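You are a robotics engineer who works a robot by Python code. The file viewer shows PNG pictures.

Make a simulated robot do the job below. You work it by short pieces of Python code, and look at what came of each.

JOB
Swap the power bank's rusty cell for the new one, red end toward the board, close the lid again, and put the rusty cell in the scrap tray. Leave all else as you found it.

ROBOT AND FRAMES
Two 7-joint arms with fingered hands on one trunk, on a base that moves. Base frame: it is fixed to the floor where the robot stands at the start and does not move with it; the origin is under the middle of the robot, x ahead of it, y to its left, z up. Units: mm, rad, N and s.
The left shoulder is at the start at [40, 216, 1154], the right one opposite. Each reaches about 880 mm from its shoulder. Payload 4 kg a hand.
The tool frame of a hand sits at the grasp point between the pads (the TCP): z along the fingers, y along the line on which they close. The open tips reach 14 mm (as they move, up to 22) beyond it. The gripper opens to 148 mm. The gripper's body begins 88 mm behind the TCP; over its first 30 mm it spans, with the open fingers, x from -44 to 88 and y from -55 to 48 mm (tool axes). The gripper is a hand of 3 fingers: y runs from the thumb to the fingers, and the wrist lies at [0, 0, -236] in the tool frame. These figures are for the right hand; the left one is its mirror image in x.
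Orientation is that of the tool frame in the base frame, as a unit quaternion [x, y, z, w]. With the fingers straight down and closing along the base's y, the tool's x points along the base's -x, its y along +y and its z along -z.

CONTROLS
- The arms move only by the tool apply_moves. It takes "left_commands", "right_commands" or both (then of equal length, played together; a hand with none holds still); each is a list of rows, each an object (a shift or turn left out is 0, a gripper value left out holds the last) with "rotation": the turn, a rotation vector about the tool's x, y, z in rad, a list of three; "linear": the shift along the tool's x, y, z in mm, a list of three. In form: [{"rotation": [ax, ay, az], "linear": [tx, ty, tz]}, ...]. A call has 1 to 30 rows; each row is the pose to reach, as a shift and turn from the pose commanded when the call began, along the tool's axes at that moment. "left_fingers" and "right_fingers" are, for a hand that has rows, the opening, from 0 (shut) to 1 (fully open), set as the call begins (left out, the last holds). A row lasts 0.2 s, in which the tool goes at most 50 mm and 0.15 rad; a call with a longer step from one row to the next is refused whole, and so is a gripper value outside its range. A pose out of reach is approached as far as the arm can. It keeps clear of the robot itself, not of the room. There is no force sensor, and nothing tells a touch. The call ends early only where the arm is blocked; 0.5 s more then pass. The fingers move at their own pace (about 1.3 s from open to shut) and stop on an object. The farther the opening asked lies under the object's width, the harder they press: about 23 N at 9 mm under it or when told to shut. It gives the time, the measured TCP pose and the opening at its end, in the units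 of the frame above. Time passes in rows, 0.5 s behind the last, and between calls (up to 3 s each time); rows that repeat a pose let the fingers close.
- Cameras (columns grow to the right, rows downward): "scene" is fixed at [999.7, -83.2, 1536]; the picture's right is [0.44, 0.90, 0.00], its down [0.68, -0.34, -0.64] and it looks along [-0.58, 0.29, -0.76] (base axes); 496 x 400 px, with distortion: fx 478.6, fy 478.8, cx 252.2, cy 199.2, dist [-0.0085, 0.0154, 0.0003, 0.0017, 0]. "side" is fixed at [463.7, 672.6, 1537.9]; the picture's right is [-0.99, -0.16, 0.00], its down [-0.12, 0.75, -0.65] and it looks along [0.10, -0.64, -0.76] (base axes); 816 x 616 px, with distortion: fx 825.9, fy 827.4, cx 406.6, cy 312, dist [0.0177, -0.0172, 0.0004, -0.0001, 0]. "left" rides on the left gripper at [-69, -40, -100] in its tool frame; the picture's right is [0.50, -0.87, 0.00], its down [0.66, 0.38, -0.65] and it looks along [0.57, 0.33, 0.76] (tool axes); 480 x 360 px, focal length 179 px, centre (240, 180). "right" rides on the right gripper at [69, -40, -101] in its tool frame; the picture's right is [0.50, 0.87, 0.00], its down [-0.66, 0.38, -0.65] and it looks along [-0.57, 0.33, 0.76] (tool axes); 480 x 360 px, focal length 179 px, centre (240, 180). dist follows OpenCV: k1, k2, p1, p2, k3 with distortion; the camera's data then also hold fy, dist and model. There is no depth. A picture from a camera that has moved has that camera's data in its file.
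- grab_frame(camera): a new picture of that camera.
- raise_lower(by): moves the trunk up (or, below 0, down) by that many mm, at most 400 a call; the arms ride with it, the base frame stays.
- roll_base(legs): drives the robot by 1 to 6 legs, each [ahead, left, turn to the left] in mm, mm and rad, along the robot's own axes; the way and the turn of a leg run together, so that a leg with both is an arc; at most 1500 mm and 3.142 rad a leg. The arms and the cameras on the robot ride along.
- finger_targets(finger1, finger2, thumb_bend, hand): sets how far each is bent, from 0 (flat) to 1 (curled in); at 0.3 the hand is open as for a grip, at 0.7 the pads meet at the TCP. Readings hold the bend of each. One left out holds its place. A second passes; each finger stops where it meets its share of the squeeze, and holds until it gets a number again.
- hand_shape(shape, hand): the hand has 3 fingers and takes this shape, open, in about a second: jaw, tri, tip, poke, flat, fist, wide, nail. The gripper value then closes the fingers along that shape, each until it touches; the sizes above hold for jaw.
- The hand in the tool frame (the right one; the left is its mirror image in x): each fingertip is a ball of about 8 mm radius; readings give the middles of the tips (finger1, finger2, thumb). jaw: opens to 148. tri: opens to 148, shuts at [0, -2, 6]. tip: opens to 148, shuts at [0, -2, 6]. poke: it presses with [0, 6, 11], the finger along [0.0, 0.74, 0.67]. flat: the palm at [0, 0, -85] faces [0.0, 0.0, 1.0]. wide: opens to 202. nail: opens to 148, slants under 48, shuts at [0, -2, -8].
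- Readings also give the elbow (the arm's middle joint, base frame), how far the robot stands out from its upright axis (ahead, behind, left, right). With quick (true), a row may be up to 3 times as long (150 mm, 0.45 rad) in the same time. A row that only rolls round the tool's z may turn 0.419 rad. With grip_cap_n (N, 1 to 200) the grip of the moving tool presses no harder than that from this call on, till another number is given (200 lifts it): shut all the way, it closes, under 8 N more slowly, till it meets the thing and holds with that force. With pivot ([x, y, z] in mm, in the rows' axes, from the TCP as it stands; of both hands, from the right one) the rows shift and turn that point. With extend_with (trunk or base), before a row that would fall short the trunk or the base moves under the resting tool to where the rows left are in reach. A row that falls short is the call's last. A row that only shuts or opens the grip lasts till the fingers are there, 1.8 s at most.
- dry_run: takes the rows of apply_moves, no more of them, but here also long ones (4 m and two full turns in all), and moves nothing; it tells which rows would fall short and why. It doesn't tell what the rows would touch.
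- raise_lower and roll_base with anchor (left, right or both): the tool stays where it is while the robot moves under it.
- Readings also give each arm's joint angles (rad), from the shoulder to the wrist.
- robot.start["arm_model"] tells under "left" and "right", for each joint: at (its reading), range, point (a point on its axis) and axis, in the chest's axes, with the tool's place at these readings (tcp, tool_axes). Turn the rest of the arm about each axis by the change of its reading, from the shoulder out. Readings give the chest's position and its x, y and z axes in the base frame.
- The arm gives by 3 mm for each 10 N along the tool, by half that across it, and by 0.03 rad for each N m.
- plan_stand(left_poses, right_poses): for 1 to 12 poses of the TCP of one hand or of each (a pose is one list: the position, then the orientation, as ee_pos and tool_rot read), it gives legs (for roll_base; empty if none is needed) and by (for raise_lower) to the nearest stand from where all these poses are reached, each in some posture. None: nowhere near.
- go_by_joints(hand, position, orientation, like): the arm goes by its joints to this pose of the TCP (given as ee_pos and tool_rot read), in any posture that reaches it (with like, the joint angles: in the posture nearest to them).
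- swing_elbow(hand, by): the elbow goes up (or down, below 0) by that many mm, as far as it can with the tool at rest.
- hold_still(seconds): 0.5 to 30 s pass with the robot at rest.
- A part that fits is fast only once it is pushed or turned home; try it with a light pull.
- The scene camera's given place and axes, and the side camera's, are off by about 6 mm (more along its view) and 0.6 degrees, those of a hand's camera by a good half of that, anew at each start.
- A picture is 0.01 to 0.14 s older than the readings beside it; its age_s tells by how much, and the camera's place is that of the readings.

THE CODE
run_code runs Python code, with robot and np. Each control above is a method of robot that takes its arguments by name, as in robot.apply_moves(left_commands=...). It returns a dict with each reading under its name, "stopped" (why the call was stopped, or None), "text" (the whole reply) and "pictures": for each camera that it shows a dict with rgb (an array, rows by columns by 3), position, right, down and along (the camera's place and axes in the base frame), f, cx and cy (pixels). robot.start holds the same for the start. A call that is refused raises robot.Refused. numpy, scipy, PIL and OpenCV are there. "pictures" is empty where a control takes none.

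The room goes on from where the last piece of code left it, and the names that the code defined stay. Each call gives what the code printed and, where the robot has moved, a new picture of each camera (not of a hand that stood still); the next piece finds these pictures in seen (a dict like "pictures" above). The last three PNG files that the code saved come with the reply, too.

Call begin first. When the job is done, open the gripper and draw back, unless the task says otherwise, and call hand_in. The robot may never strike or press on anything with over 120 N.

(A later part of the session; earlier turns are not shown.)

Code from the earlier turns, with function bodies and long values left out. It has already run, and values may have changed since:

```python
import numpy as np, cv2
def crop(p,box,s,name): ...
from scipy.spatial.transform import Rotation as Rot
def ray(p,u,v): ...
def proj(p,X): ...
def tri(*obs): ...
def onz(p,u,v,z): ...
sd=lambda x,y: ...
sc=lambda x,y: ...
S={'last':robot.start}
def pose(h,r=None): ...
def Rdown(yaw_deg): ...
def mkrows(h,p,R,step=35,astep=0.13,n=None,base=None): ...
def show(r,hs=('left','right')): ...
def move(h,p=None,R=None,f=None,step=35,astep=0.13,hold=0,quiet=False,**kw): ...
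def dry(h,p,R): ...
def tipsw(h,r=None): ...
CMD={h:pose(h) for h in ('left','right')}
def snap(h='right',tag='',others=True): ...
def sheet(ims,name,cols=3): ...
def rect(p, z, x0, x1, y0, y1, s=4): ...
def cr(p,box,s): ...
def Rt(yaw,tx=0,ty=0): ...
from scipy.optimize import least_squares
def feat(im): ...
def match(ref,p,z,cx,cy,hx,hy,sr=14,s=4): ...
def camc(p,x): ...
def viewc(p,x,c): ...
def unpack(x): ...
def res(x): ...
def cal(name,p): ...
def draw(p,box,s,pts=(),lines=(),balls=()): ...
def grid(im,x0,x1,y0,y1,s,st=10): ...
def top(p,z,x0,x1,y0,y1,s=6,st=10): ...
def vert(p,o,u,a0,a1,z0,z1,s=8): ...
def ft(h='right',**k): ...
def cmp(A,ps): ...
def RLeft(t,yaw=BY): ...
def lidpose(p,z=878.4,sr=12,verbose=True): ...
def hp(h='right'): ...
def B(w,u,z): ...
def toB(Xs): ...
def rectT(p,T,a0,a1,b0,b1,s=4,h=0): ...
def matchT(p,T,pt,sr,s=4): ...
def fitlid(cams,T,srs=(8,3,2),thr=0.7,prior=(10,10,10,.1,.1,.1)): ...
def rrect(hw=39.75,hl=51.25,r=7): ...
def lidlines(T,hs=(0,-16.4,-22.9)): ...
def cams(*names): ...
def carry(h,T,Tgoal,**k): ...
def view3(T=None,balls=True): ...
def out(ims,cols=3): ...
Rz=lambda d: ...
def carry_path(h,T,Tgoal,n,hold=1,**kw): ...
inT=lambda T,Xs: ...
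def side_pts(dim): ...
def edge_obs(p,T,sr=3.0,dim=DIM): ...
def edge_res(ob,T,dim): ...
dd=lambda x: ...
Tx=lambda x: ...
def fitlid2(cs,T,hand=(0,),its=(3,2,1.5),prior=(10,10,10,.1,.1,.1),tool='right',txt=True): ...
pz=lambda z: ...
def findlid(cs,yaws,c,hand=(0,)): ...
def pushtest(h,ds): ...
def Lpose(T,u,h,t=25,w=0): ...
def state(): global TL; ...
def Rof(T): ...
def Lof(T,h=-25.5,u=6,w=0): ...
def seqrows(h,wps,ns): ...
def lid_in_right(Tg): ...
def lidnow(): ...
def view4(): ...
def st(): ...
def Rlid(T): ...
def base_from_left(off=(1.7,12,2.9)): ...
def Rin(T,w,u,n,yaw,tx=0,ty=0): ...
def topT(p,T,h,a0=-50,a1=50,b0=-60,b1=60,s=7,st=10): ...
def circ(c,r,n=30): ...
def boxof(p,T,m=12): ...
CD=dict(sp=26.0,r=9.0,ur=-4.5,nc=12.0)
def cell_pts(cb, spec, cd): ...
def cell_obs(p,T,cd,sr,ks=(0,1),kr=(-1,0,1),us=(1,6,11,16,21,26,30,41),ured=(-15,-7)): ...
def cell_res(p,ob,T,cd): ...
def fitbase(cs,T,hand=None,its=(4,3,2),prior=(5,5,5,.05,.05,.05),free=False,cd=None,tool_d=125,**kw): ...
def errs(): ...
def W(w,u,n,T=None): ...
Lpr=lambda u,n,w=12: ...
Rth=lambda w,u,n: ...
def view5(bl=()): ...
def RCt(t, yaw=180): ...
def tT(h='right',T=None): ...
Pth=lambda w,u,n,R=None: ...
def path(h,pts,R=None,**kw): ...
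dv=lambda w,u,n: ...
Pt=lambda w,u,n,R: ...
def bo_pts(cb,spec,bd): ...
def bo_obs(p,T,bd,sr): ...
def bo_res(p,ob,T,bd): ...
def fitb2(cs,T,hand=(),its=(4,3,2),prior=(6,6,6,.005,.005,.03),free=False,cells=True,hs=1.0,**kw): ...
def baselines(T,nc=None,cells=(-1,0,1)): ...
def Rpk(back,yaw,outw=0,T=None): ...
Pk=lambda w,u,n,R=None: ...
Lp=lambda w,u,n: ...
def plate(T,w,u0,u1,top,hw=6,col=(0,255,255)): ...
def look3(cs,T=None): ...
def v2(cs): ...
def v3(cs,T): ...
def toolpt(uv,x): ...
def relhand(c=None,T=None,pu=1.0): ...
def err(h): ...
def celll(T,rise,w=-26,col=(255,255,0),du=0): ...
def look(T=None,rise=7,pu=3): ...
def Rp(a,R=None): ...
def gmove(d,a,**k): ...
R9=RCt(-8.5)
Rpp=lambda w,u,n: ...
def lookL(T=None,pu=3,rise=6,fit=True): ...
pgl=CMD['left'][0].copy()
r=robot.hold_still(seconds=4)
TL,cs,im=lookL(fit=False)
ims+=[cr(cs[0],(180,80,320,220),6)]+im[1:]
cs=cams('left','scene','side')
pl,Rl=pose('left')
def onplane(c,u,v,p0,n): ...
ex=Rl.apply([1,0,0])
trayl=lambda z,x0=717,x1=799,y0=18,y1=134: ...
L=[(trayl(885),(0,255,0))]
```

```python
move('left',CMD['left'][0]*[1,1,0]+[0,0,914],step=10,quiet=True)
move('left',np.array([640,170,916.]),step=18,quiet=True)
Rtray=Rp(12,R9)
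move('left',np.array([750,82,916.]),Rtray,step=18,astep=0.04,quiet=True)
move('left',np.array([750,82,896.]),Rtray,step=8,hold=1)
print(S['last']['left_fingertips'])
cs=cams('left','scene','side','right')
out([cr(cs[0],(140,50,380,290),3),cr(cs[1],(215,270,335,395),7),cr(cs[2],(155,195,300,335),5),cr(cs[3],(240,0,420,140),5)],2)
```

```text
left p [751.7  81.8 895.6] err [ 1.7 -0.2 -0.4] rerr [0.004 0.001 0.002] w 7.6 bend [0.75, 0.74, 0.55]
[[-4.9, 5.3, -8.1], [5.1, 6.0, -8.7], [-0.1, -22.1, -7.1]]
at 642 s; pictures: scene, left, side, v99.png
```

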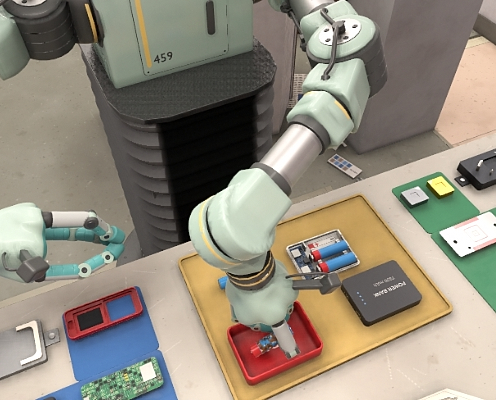

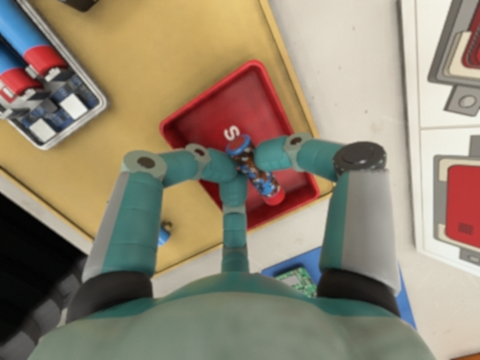

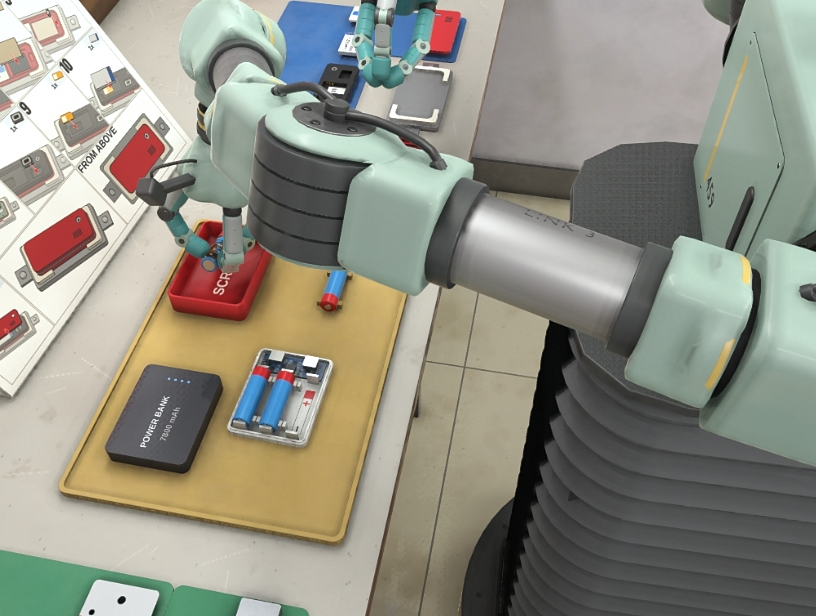

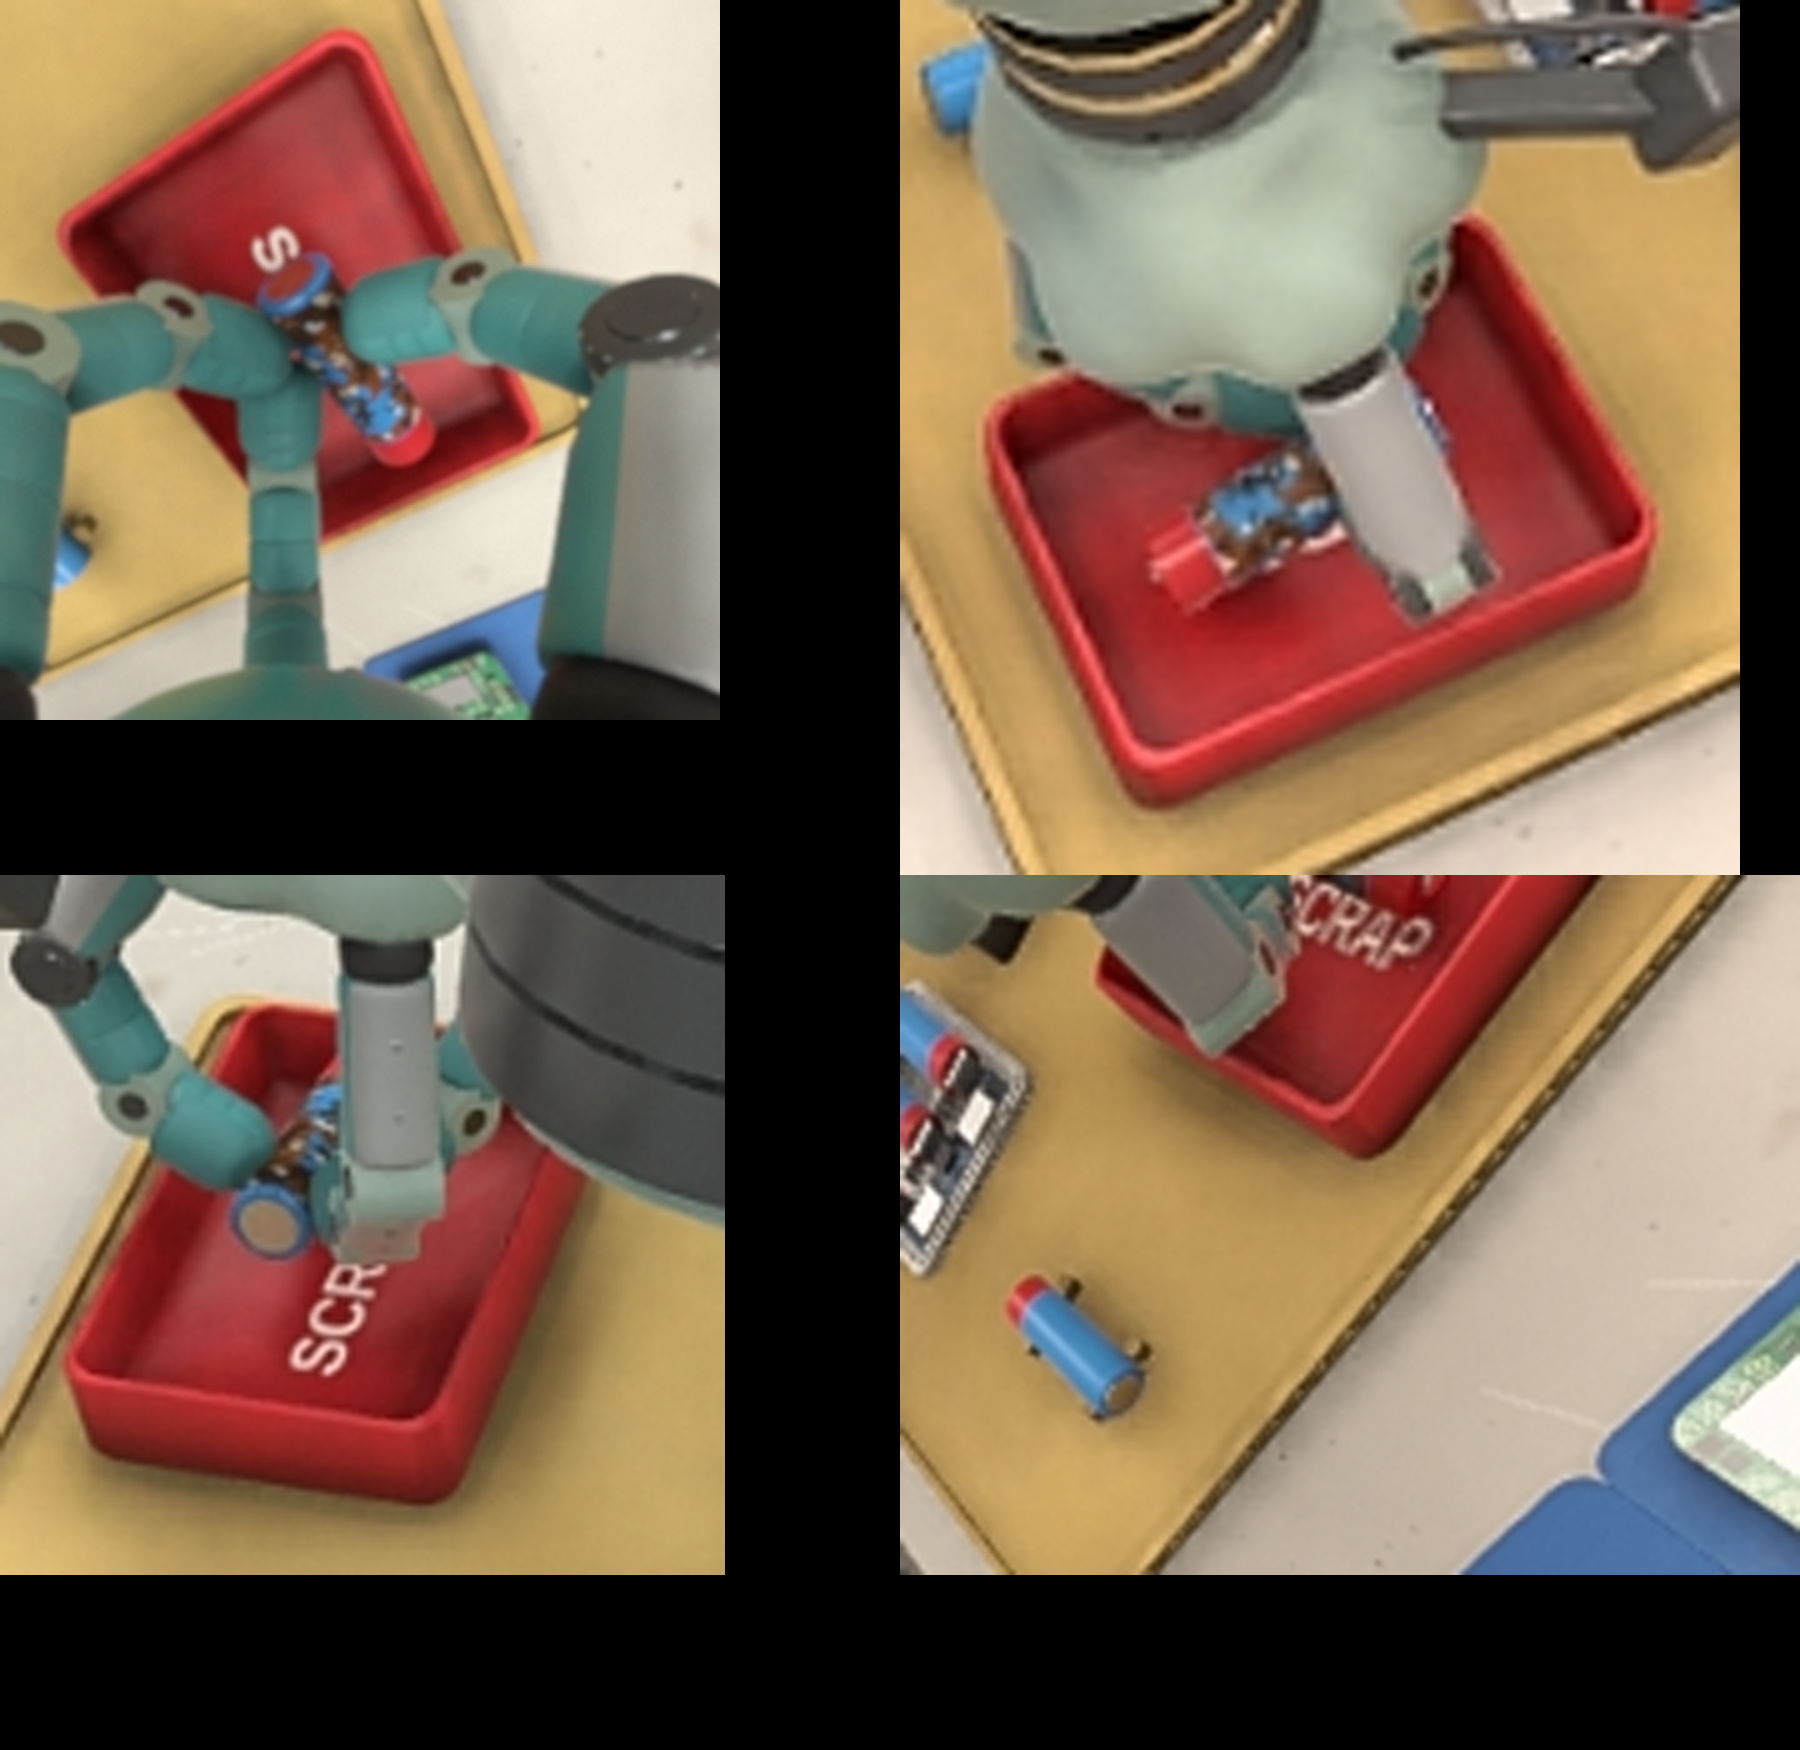

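```python
move('left',np.array([747.5,85,881.5]),Rtray,step=5,hold=1)
cs=cams('left','scene','side')
ims=[cr(cs[0],(140,50,380,290),3),cr(cs[1],(215,270,335,395),6),cr(cs[2],(155,195,300,335),5)]
move('left',f=0.17,hold=4)
cs=cams('left','scene','side')
ims+=[cr(cs[0],(140,50,380,290),3),cr(cs[1],(215,270,335,395),6),cr(cs[2],(155,195,300,335),5)]
out(ims,3)
```

```text
left p [748.3  85.2 880.7] err [ 0.8  0.2 -0.8] rerr [0.001 0.002 0.   ] w 7.6 bend [0.75, 0.74, 0.55]
left p [748.4  85.1 880.7] err [ 0.9  0.1 -0.8] rerr [0.001 0.001 0.002] w 25.4 bend [0.69, 0.68, 0.57]
at 645 s; pictures: scene, left, side, v100.png
```

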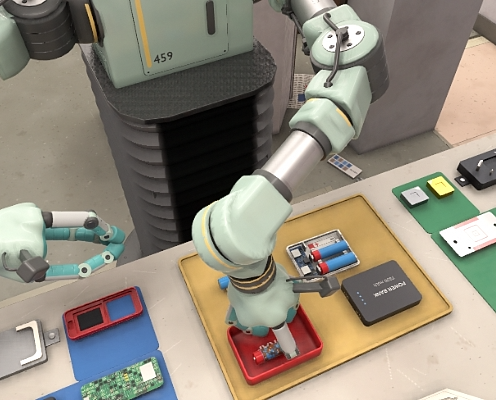

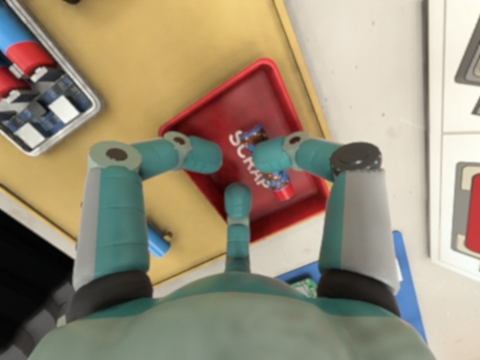

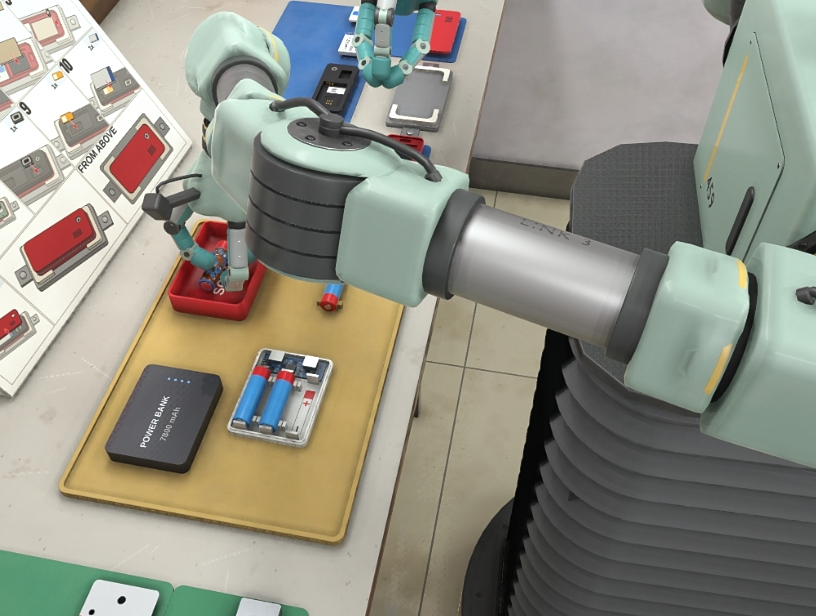

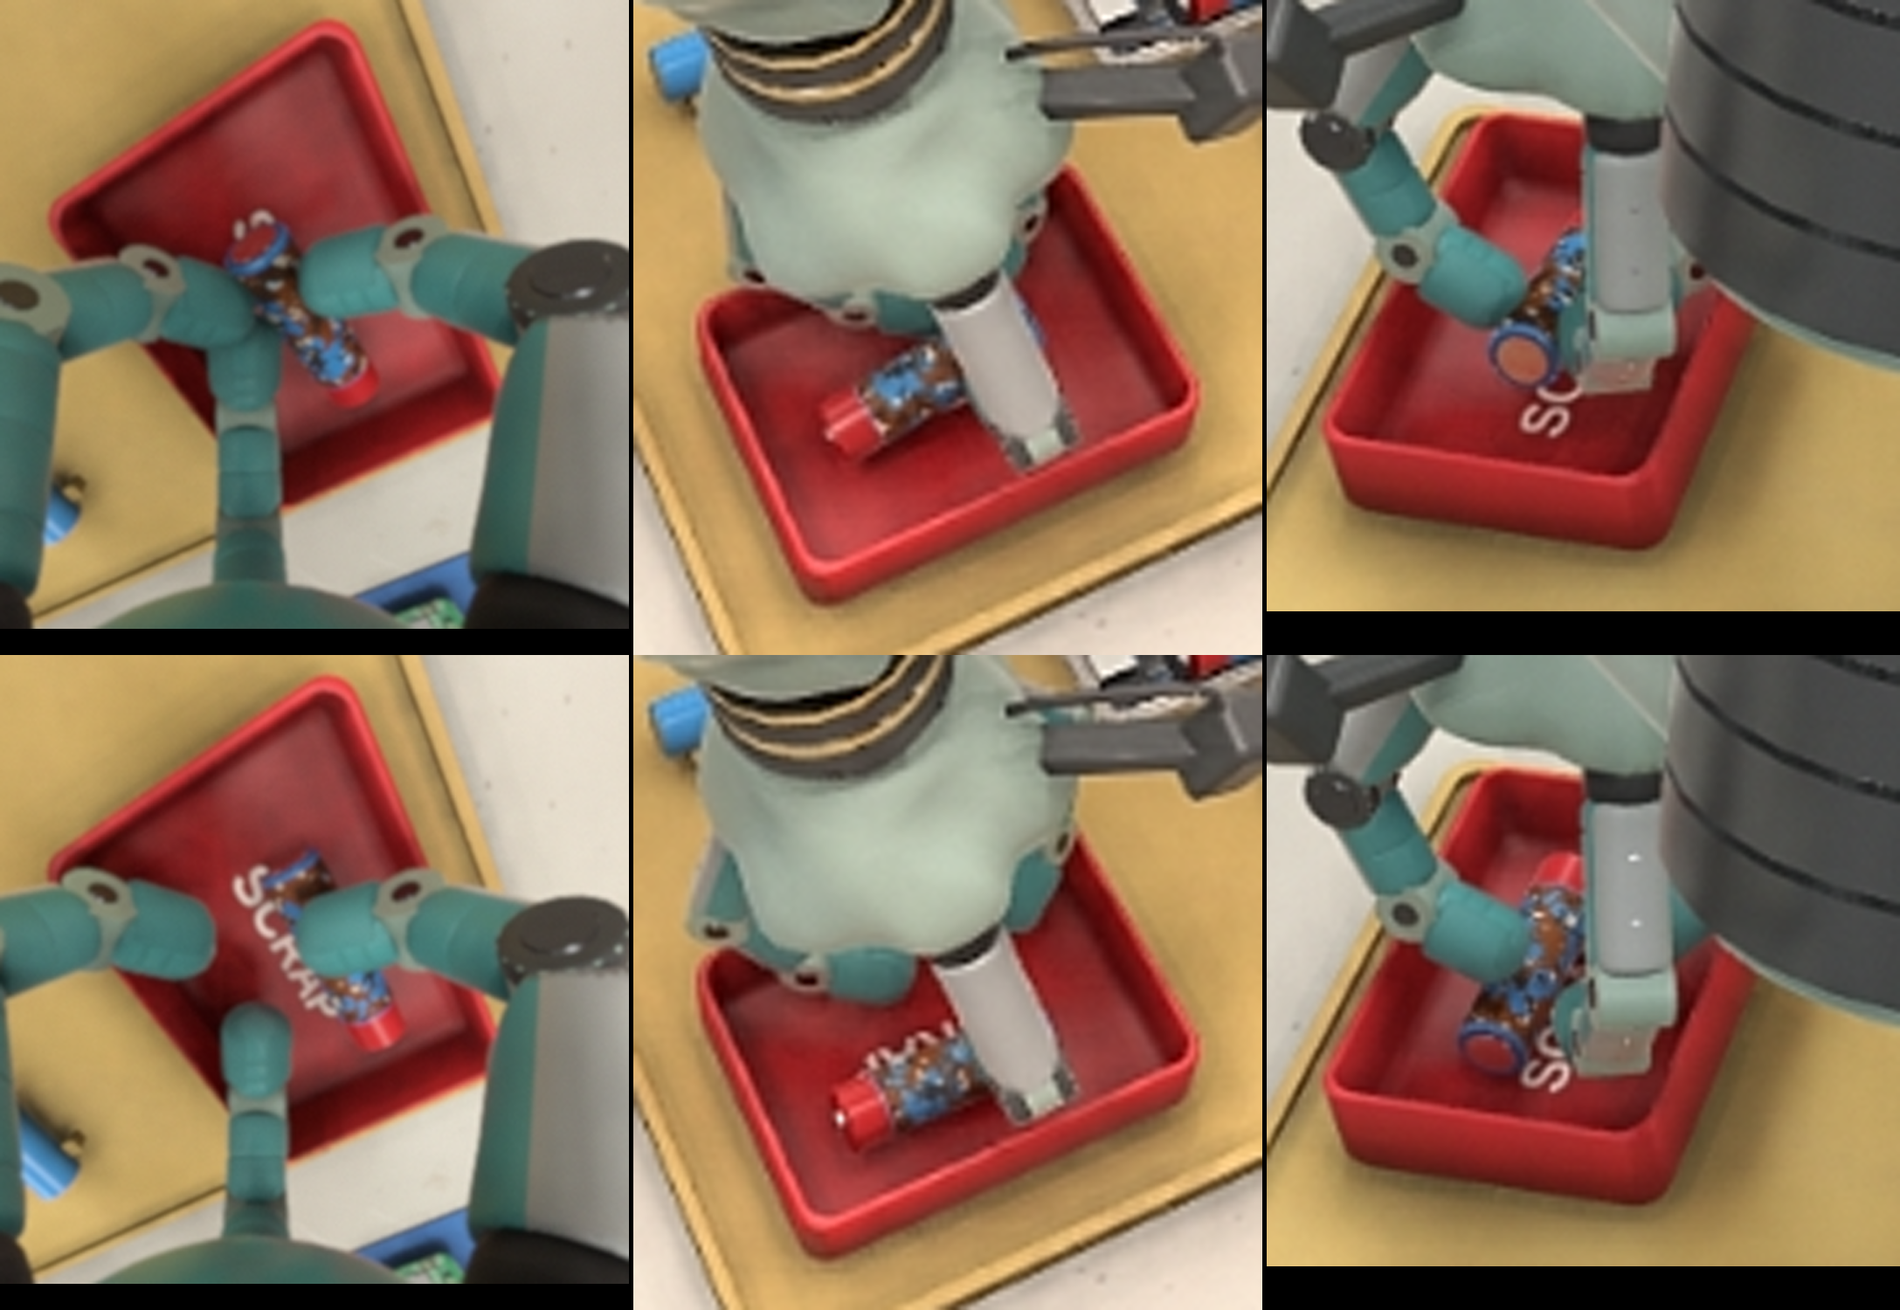

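```python
move('left',np.array([747.5,85,960.]),Rtray,step=15,quiet=True)
move('left',np.array([640,300,1000.]),R9,quiet=True)
RLpark=Rot.from_euler('x',-45,degrees=True)*Rdown(90)
print(RLpark.as_matrix().round(2))
dry('left',np.array([520,430,1040.]),RLpark)
RN=Rdown(360-2.2)
dry('right',np.array([636,74.7,960.]),RN)
```

```text
[[-1.    0.    0.  ]
 [ 0.    0.71 -0.71]
 [-0.   -0.71 -0.71]]
every row is in reach
left fingertips at the last pose, as now bent (base frame): [[539.0, 442.0, 1039.0], [503.0, 442.0, 1039.0], [521.0, 420.0, 1061.0]]
every row is in reach
right fingertips at the last pose, as now bent (base frame): [[639.0, 79.0, 954.0], [638.0, 69.0, 954.0], [630.0, 75.0, 954.0]]
at 649 s; pictures: scene, left, side
```

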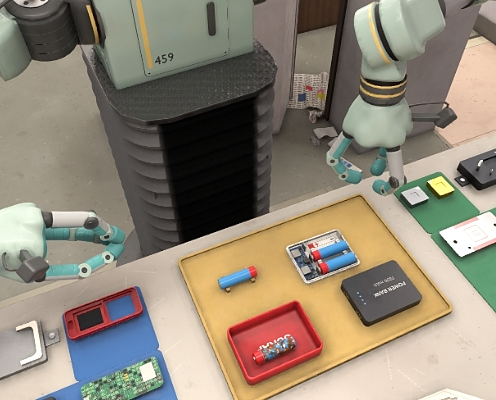

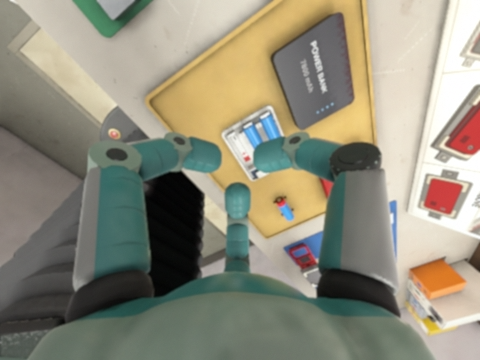

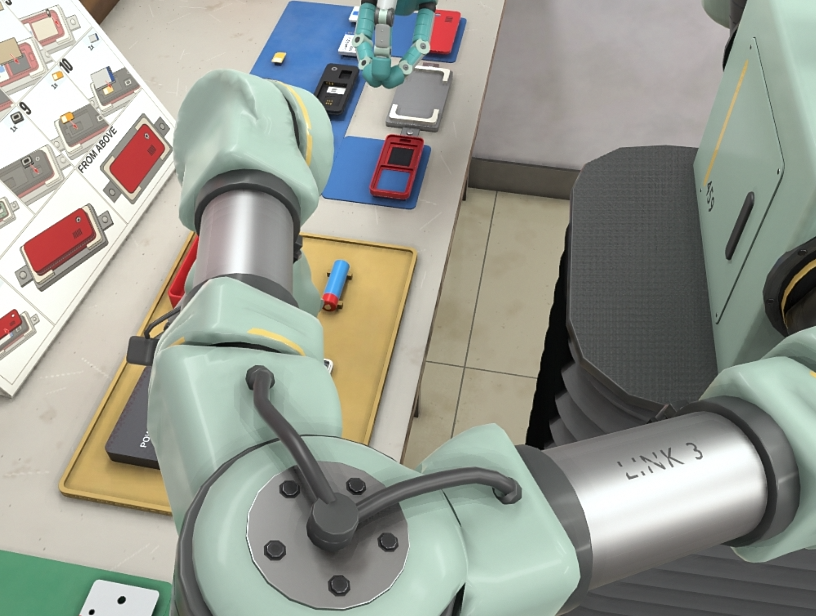

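```python
move('left',np.array([540,440,1050.]),RLpark,quiet=True)
robot.hand_shape(shape='nail',hand='right')
move('right',f=0.24,hold=4,quiet=True)
move('right',np.array([620,20,1000.]),Rdown(290),quiet=True)
move('right',np.array([636,74.7,930.]),RN,hold=1)
print(S['last']['right_fingertips'],S['last']['right_joint angles'])
cs=cams('right','side','scene')
out([cr(cs[0],(160,60,340,240),4),cr(cs[1],(290,235,385,330),8),cr(cs[2],(200,240,280,310),10)],3)
```

```text
right p [635.   76.3 929. ] err [-1.   1.6 -1. ] rerr [-0.001  0.004 -0.004] w 36.1 bend [0.65, 0.65, 0.54]
[[22.3, 12.7, -7.8], [-22.3, 13.7, -8.7], [-0.1, -26.1, -7.5]] [1.768, 0.417, -1.798, 1.855, -1.932, 1.655, -2.194]
at 663 s; pictures: scene, right, left, side, v101.png
```

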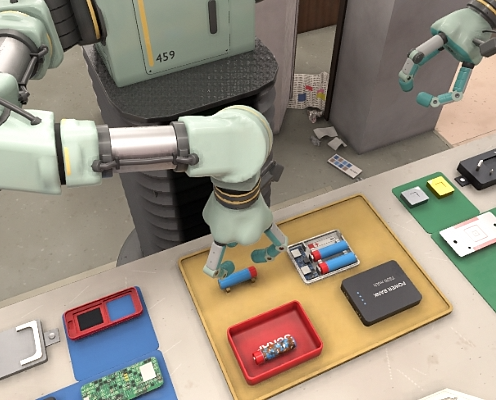

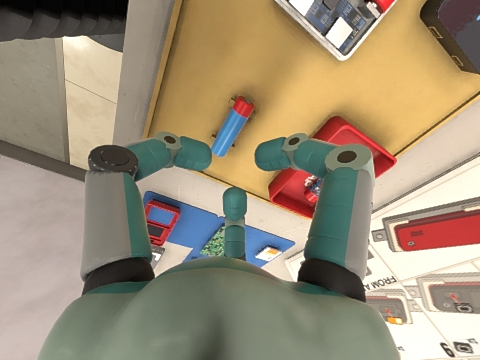

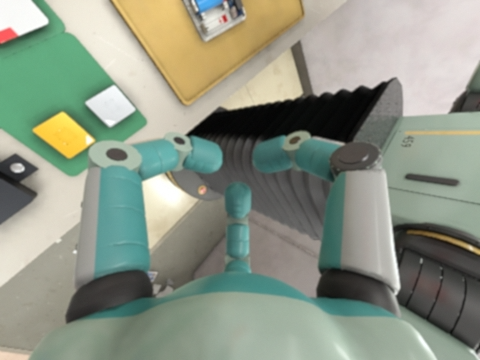

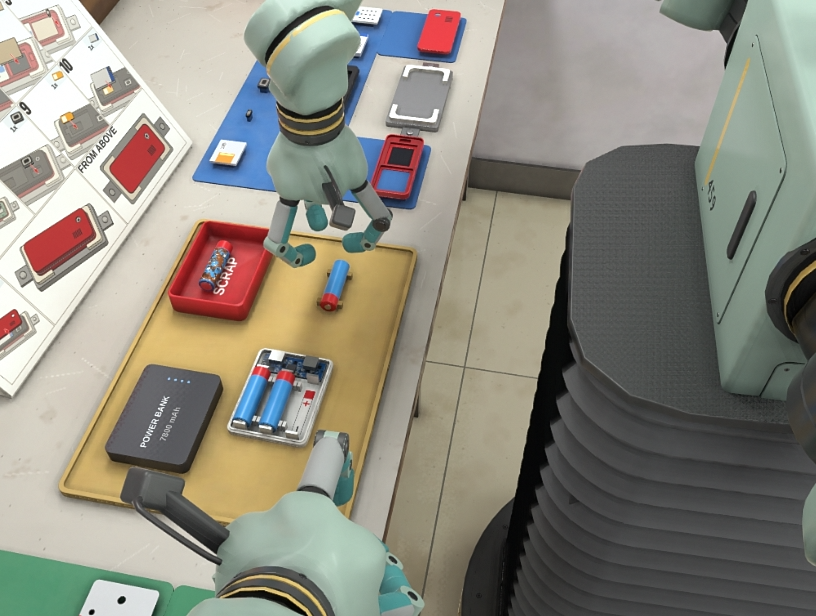

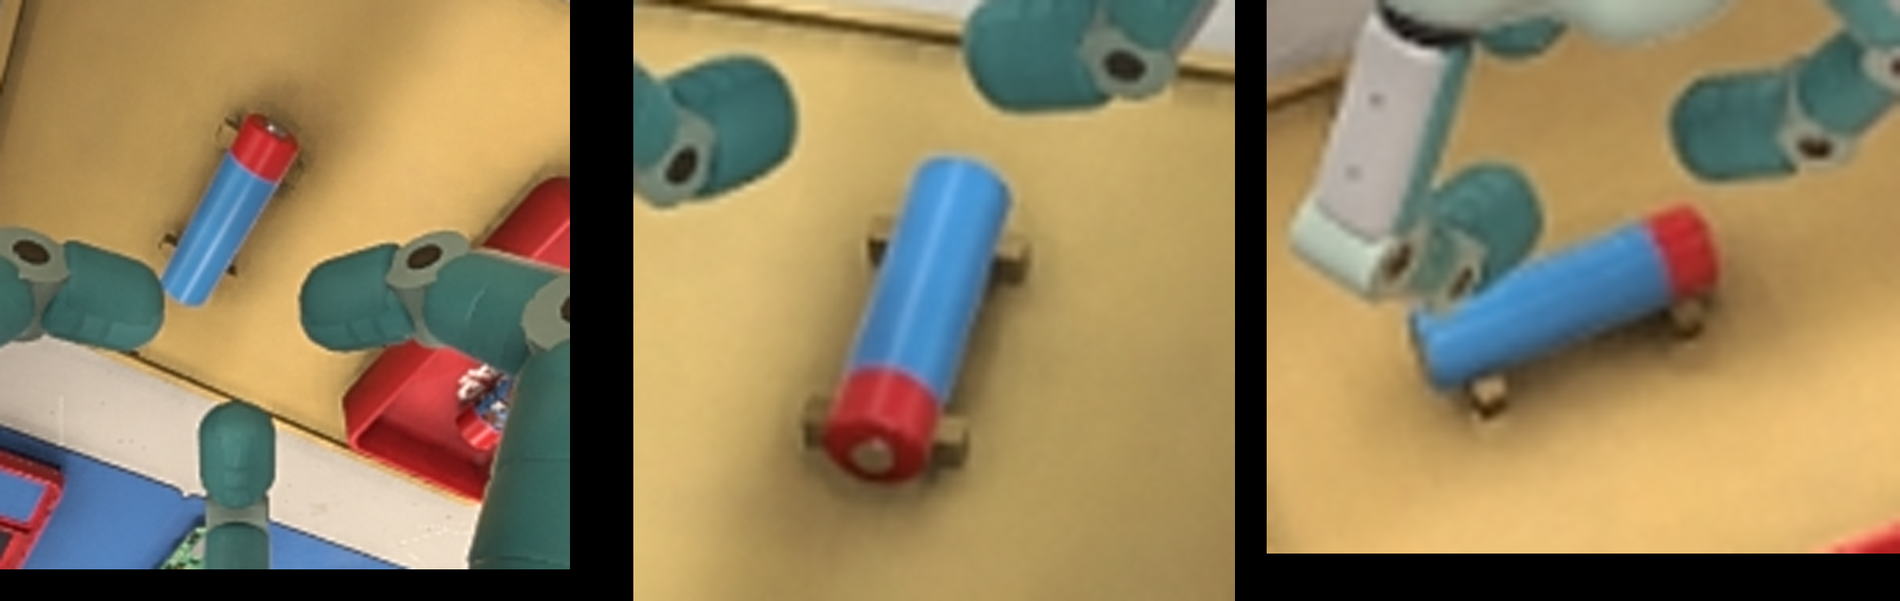

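```python
def clines(T,col=(255,255,0)):
    return [(T[0]+T[1].apply(circ([0,u,12],r)),col) for u,r in((-20,3.5),(-18.3,8.9),(-7.6,8.9),(45.5,8.9))]
def fitc(cs,T,hand=(),its=(4,3,2),prior=(5,5,5,.03,.001,.05),hs=1.0,us=(-2,3,8,13,18,23,28,33,38,42)):
    # T: frame like the base's, with the cell at w=0, n=12 ; turns about the cell's middle
    Ti=T; m=np.array([0,13.5,12.]); x=np.zeros(6+6*len(hand))
    def mk(x):
        c=list(cs)
        for j,k in enumerate(hand): c[k]=viewc(cs[k],x[6+6*j:12+6*j],cs[k]['position']+125*cs[k]['along'])
        R=Ti[1]*Rot.from_rotvec(x[3:6]); return (Ti[0]+Ti[1].apply(m+x[:3])-R.apply(m),R),c
    for sr in its:
        T,c=mk(x); ob=[cell_obs(p,T,CD,sr,ks=(0,),kr=(0,),us=us,ured=(-15,-11)) for p in c]
        def rs(x):
            T,c=mk(x)
            return np.concatenate([cell_res(p,o,T,CD)/.4 for p,o in zip(c,ob) if o]+[x[:6]/np.array(prior),x[6:]/np.tile([hs,hs,hs,.003,.003,.003],len(hand))])
        s_=least_squares(rs,x,loss='cauchy',f_scale=1.5,x_scale='jac'); x=s_.x
    T,c=mk(x)
    print('cell mid',T[0]+T[1].apply(m),'axis',T[1].apply([0,1,0]).round(3),'n',[len(o) for o in ob],'med',np.median(np.abs(s_.fun)).round(2),'hand',x[6:].reshape(-1,6)[:,:3].round(1).tolist())
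    return T,c
def cframe(mid,R): return (np.array(mid,float)-R.apply([0,13.5,12.]),R)
def cmid(T): return T[0]+T[1].apply([0,13.5,12.])
TC0=cframe([630.5,74.7,865],Rot.from_euler('z',177.8,degrees=True))
TC,c1=fitc(cs,TC0,hand=(0,))
TCh,_=fitc(cs[:1],cframe([630.5,74.7,864.5],TC[1]),prior=(5,5,.01,.001,.001,.05))
out([draw(c1[0],(195,80,275,170),7,lines=clines(TC)),draw(c1[1],(305,250,365,320),9,lines=clines(TC)),draw(c1[2],(210,255,270,300),10,lines=clines(TC))],3)
```

```text
cell mid [630.836  73.617 864.437] axis [-0.038 -0.999 -0.001] n [28, 26, 24] med 0.47 hand [[0.2, 0.6, -0.9]]
cell mid [630.695  72.725 864.499] axis [-0.038 -0.999 -0.001] n [28] med 0.52 hand []
at 663 s; pictures: v102.png
```

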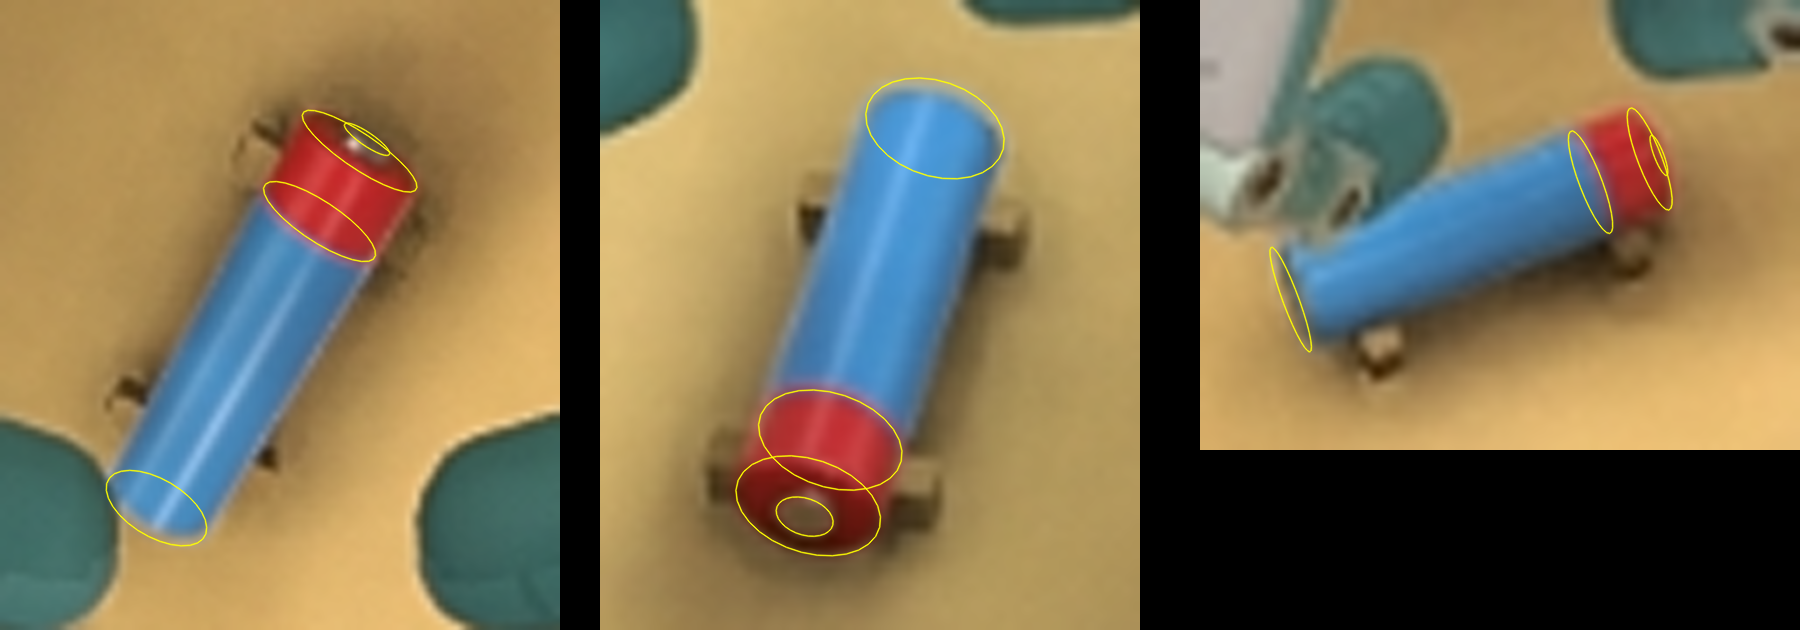

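```python
move('right',np.array([638.3,73.8,882.]),RN,step=12,hold=1)
def celltool(c,T):
    T,_=fitc([c],T,prior=(5,5,.01,.001,.001,.05))
    p,R=pose('right'); print('  cell in tool',R.inv().apply(cmid(T)-p).round(1),R.inv().apply(T[1].apply([0,1,0])).round(3)); return T
cs=cams('right','side','scene')
TCh=celltool(cs[0],TCh)
out([draw(cs[0],(170,80,300,210),6,lines=clines(TCh)),cr(cs[1],(285,235,385,330),8),cr(cs[2],(200,240,280,310),10)],3)
```

```text
right p [637.3  74.9 882. ] err [-1.   1.1  0. ] rerr [-0.001  0.004 -0.004] w 36.1 bend [0.65, 0.65, 0.54]
cell mid [631.149  74.064 864.5  ] axis [-0.041 -0.999 -0.001] n [16] med 0.1 hand []
  cell in tool [-1.1 -6.  17.5] [-1.     0.001  0.002]
at 665 s; pictures: scene, right, side, v103.png
```

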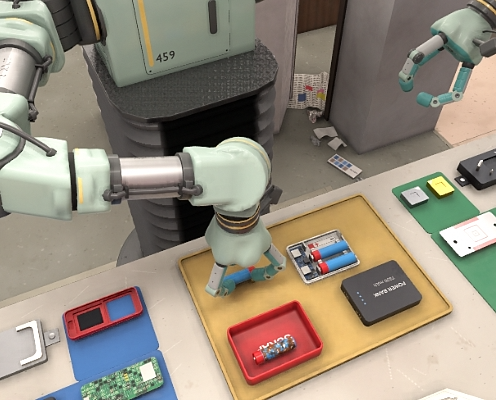

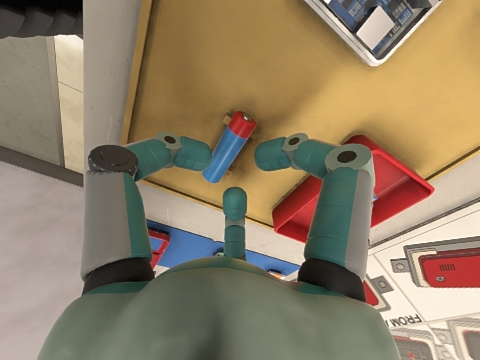

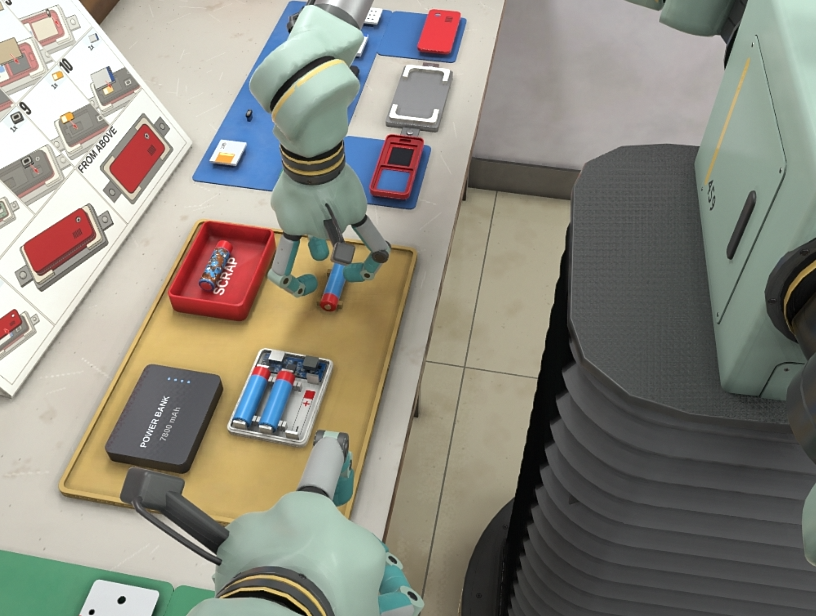

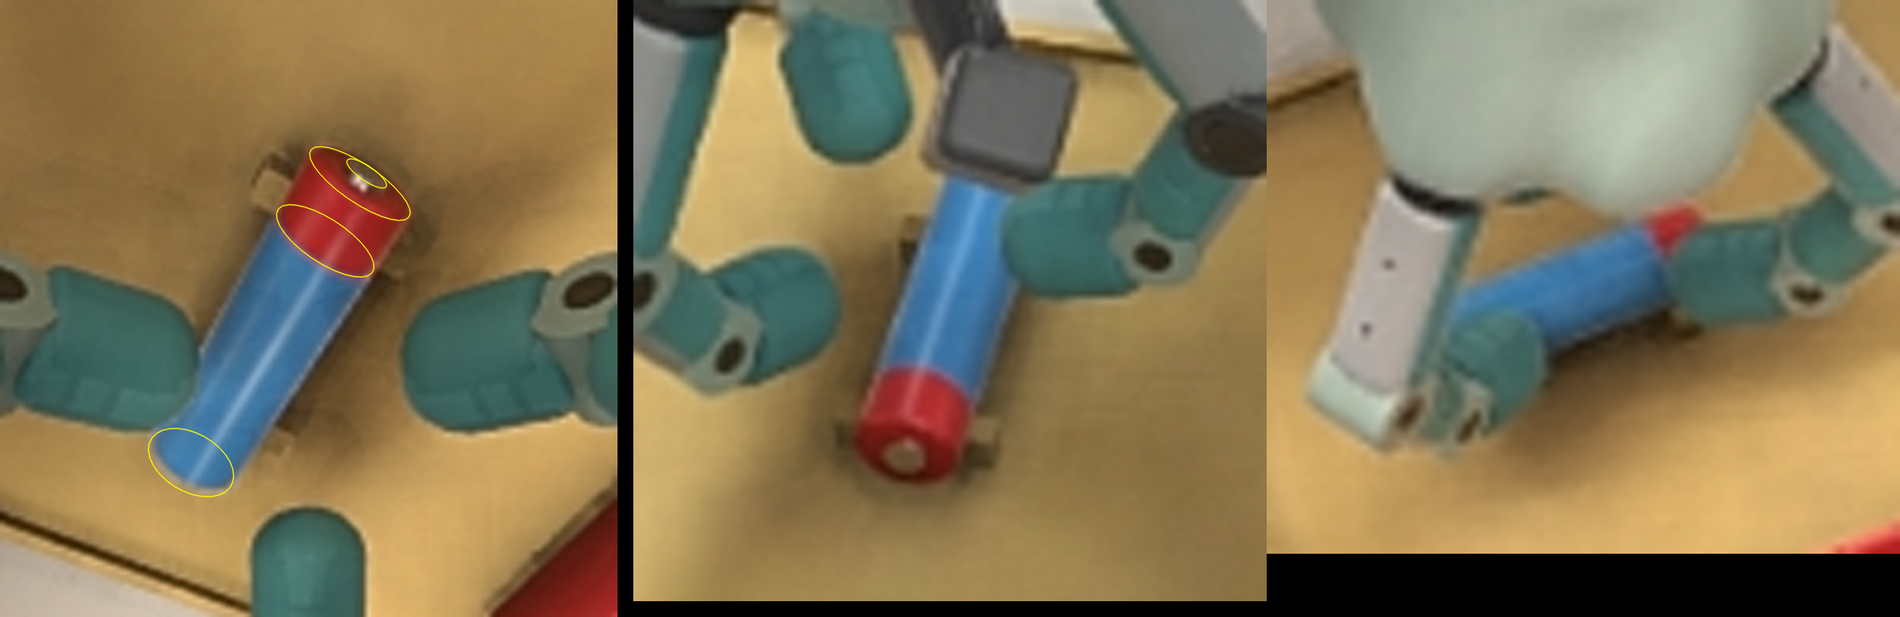

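```python
move('right',np.array([638.8,73.8,863.]),RN,step=6,hold=1)
print(S['last']['right_fingertips'])
move('right',f=0.0,hold=5)
print(S['last']['right_fingertips'])
cs=cams('right','side','scene')
TCh=celltool(cs[0],TCh)
ims=[draw(cs[0],(170,90,300,220),6,lines=clines(TCh)),cr(cs[1],(285,235,385,330),8),cr(cs[2],(200,240,280,310),10)]
move('right',np.array([638.8,73.8,878.]),RN,step=5,hold=1)
print(S['last']['right_fingertips'])
cs=cams('right','side','scene')
ims+=[cr(cs[0],(170,90,300,220),6),cr(cs[1],(285,235,385,330),8),cr(cs[2],(200,240,280,310),10)]
out(ims,3)
```

```text
right p [638.3  75.4 862.6] err [-0.5  1.6 -0.4] rerr [-0.001  0.004 -0.004] w 36.1 bend [0.65, 0.65, 0.54]
[[22.3, 12.7, -7.8], [-22.3, 13.7, -8.7], [-0.1, -26.1, -7.5]]
right p [638.2  75.5 863.1] err [-0.6  1.7  0.1] rerr [-0.001  0.004 -0.004] w 11.7 bend [0.74, 0.74, 0.55]
[[5.3, 7.2, -7.4], [-6.2, 7.5, -10.0], [0.1, -22.3, -7.5]]
cell mid [631.167  72.169 864.498] axis [-0.045 -0.999 -0.001] n [18] med 0.32 hand []
  cell in tool [-3.6 -6.9 -1.4] [-1.    -0.003  0.002]
right p [639.   74.9 878.7] err [0.2 1.1 0.7] rerr [-0.001  0.004 -0.004] w 10.6 bend [0.74, 0.74, 0.55]
[[5.3, 6.0, -7.8], [-6.3, 7.5, -9.4], [0.1, -22.3, -7.5]]
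at 669 s; pictures: scene, right, side, v104.png
```

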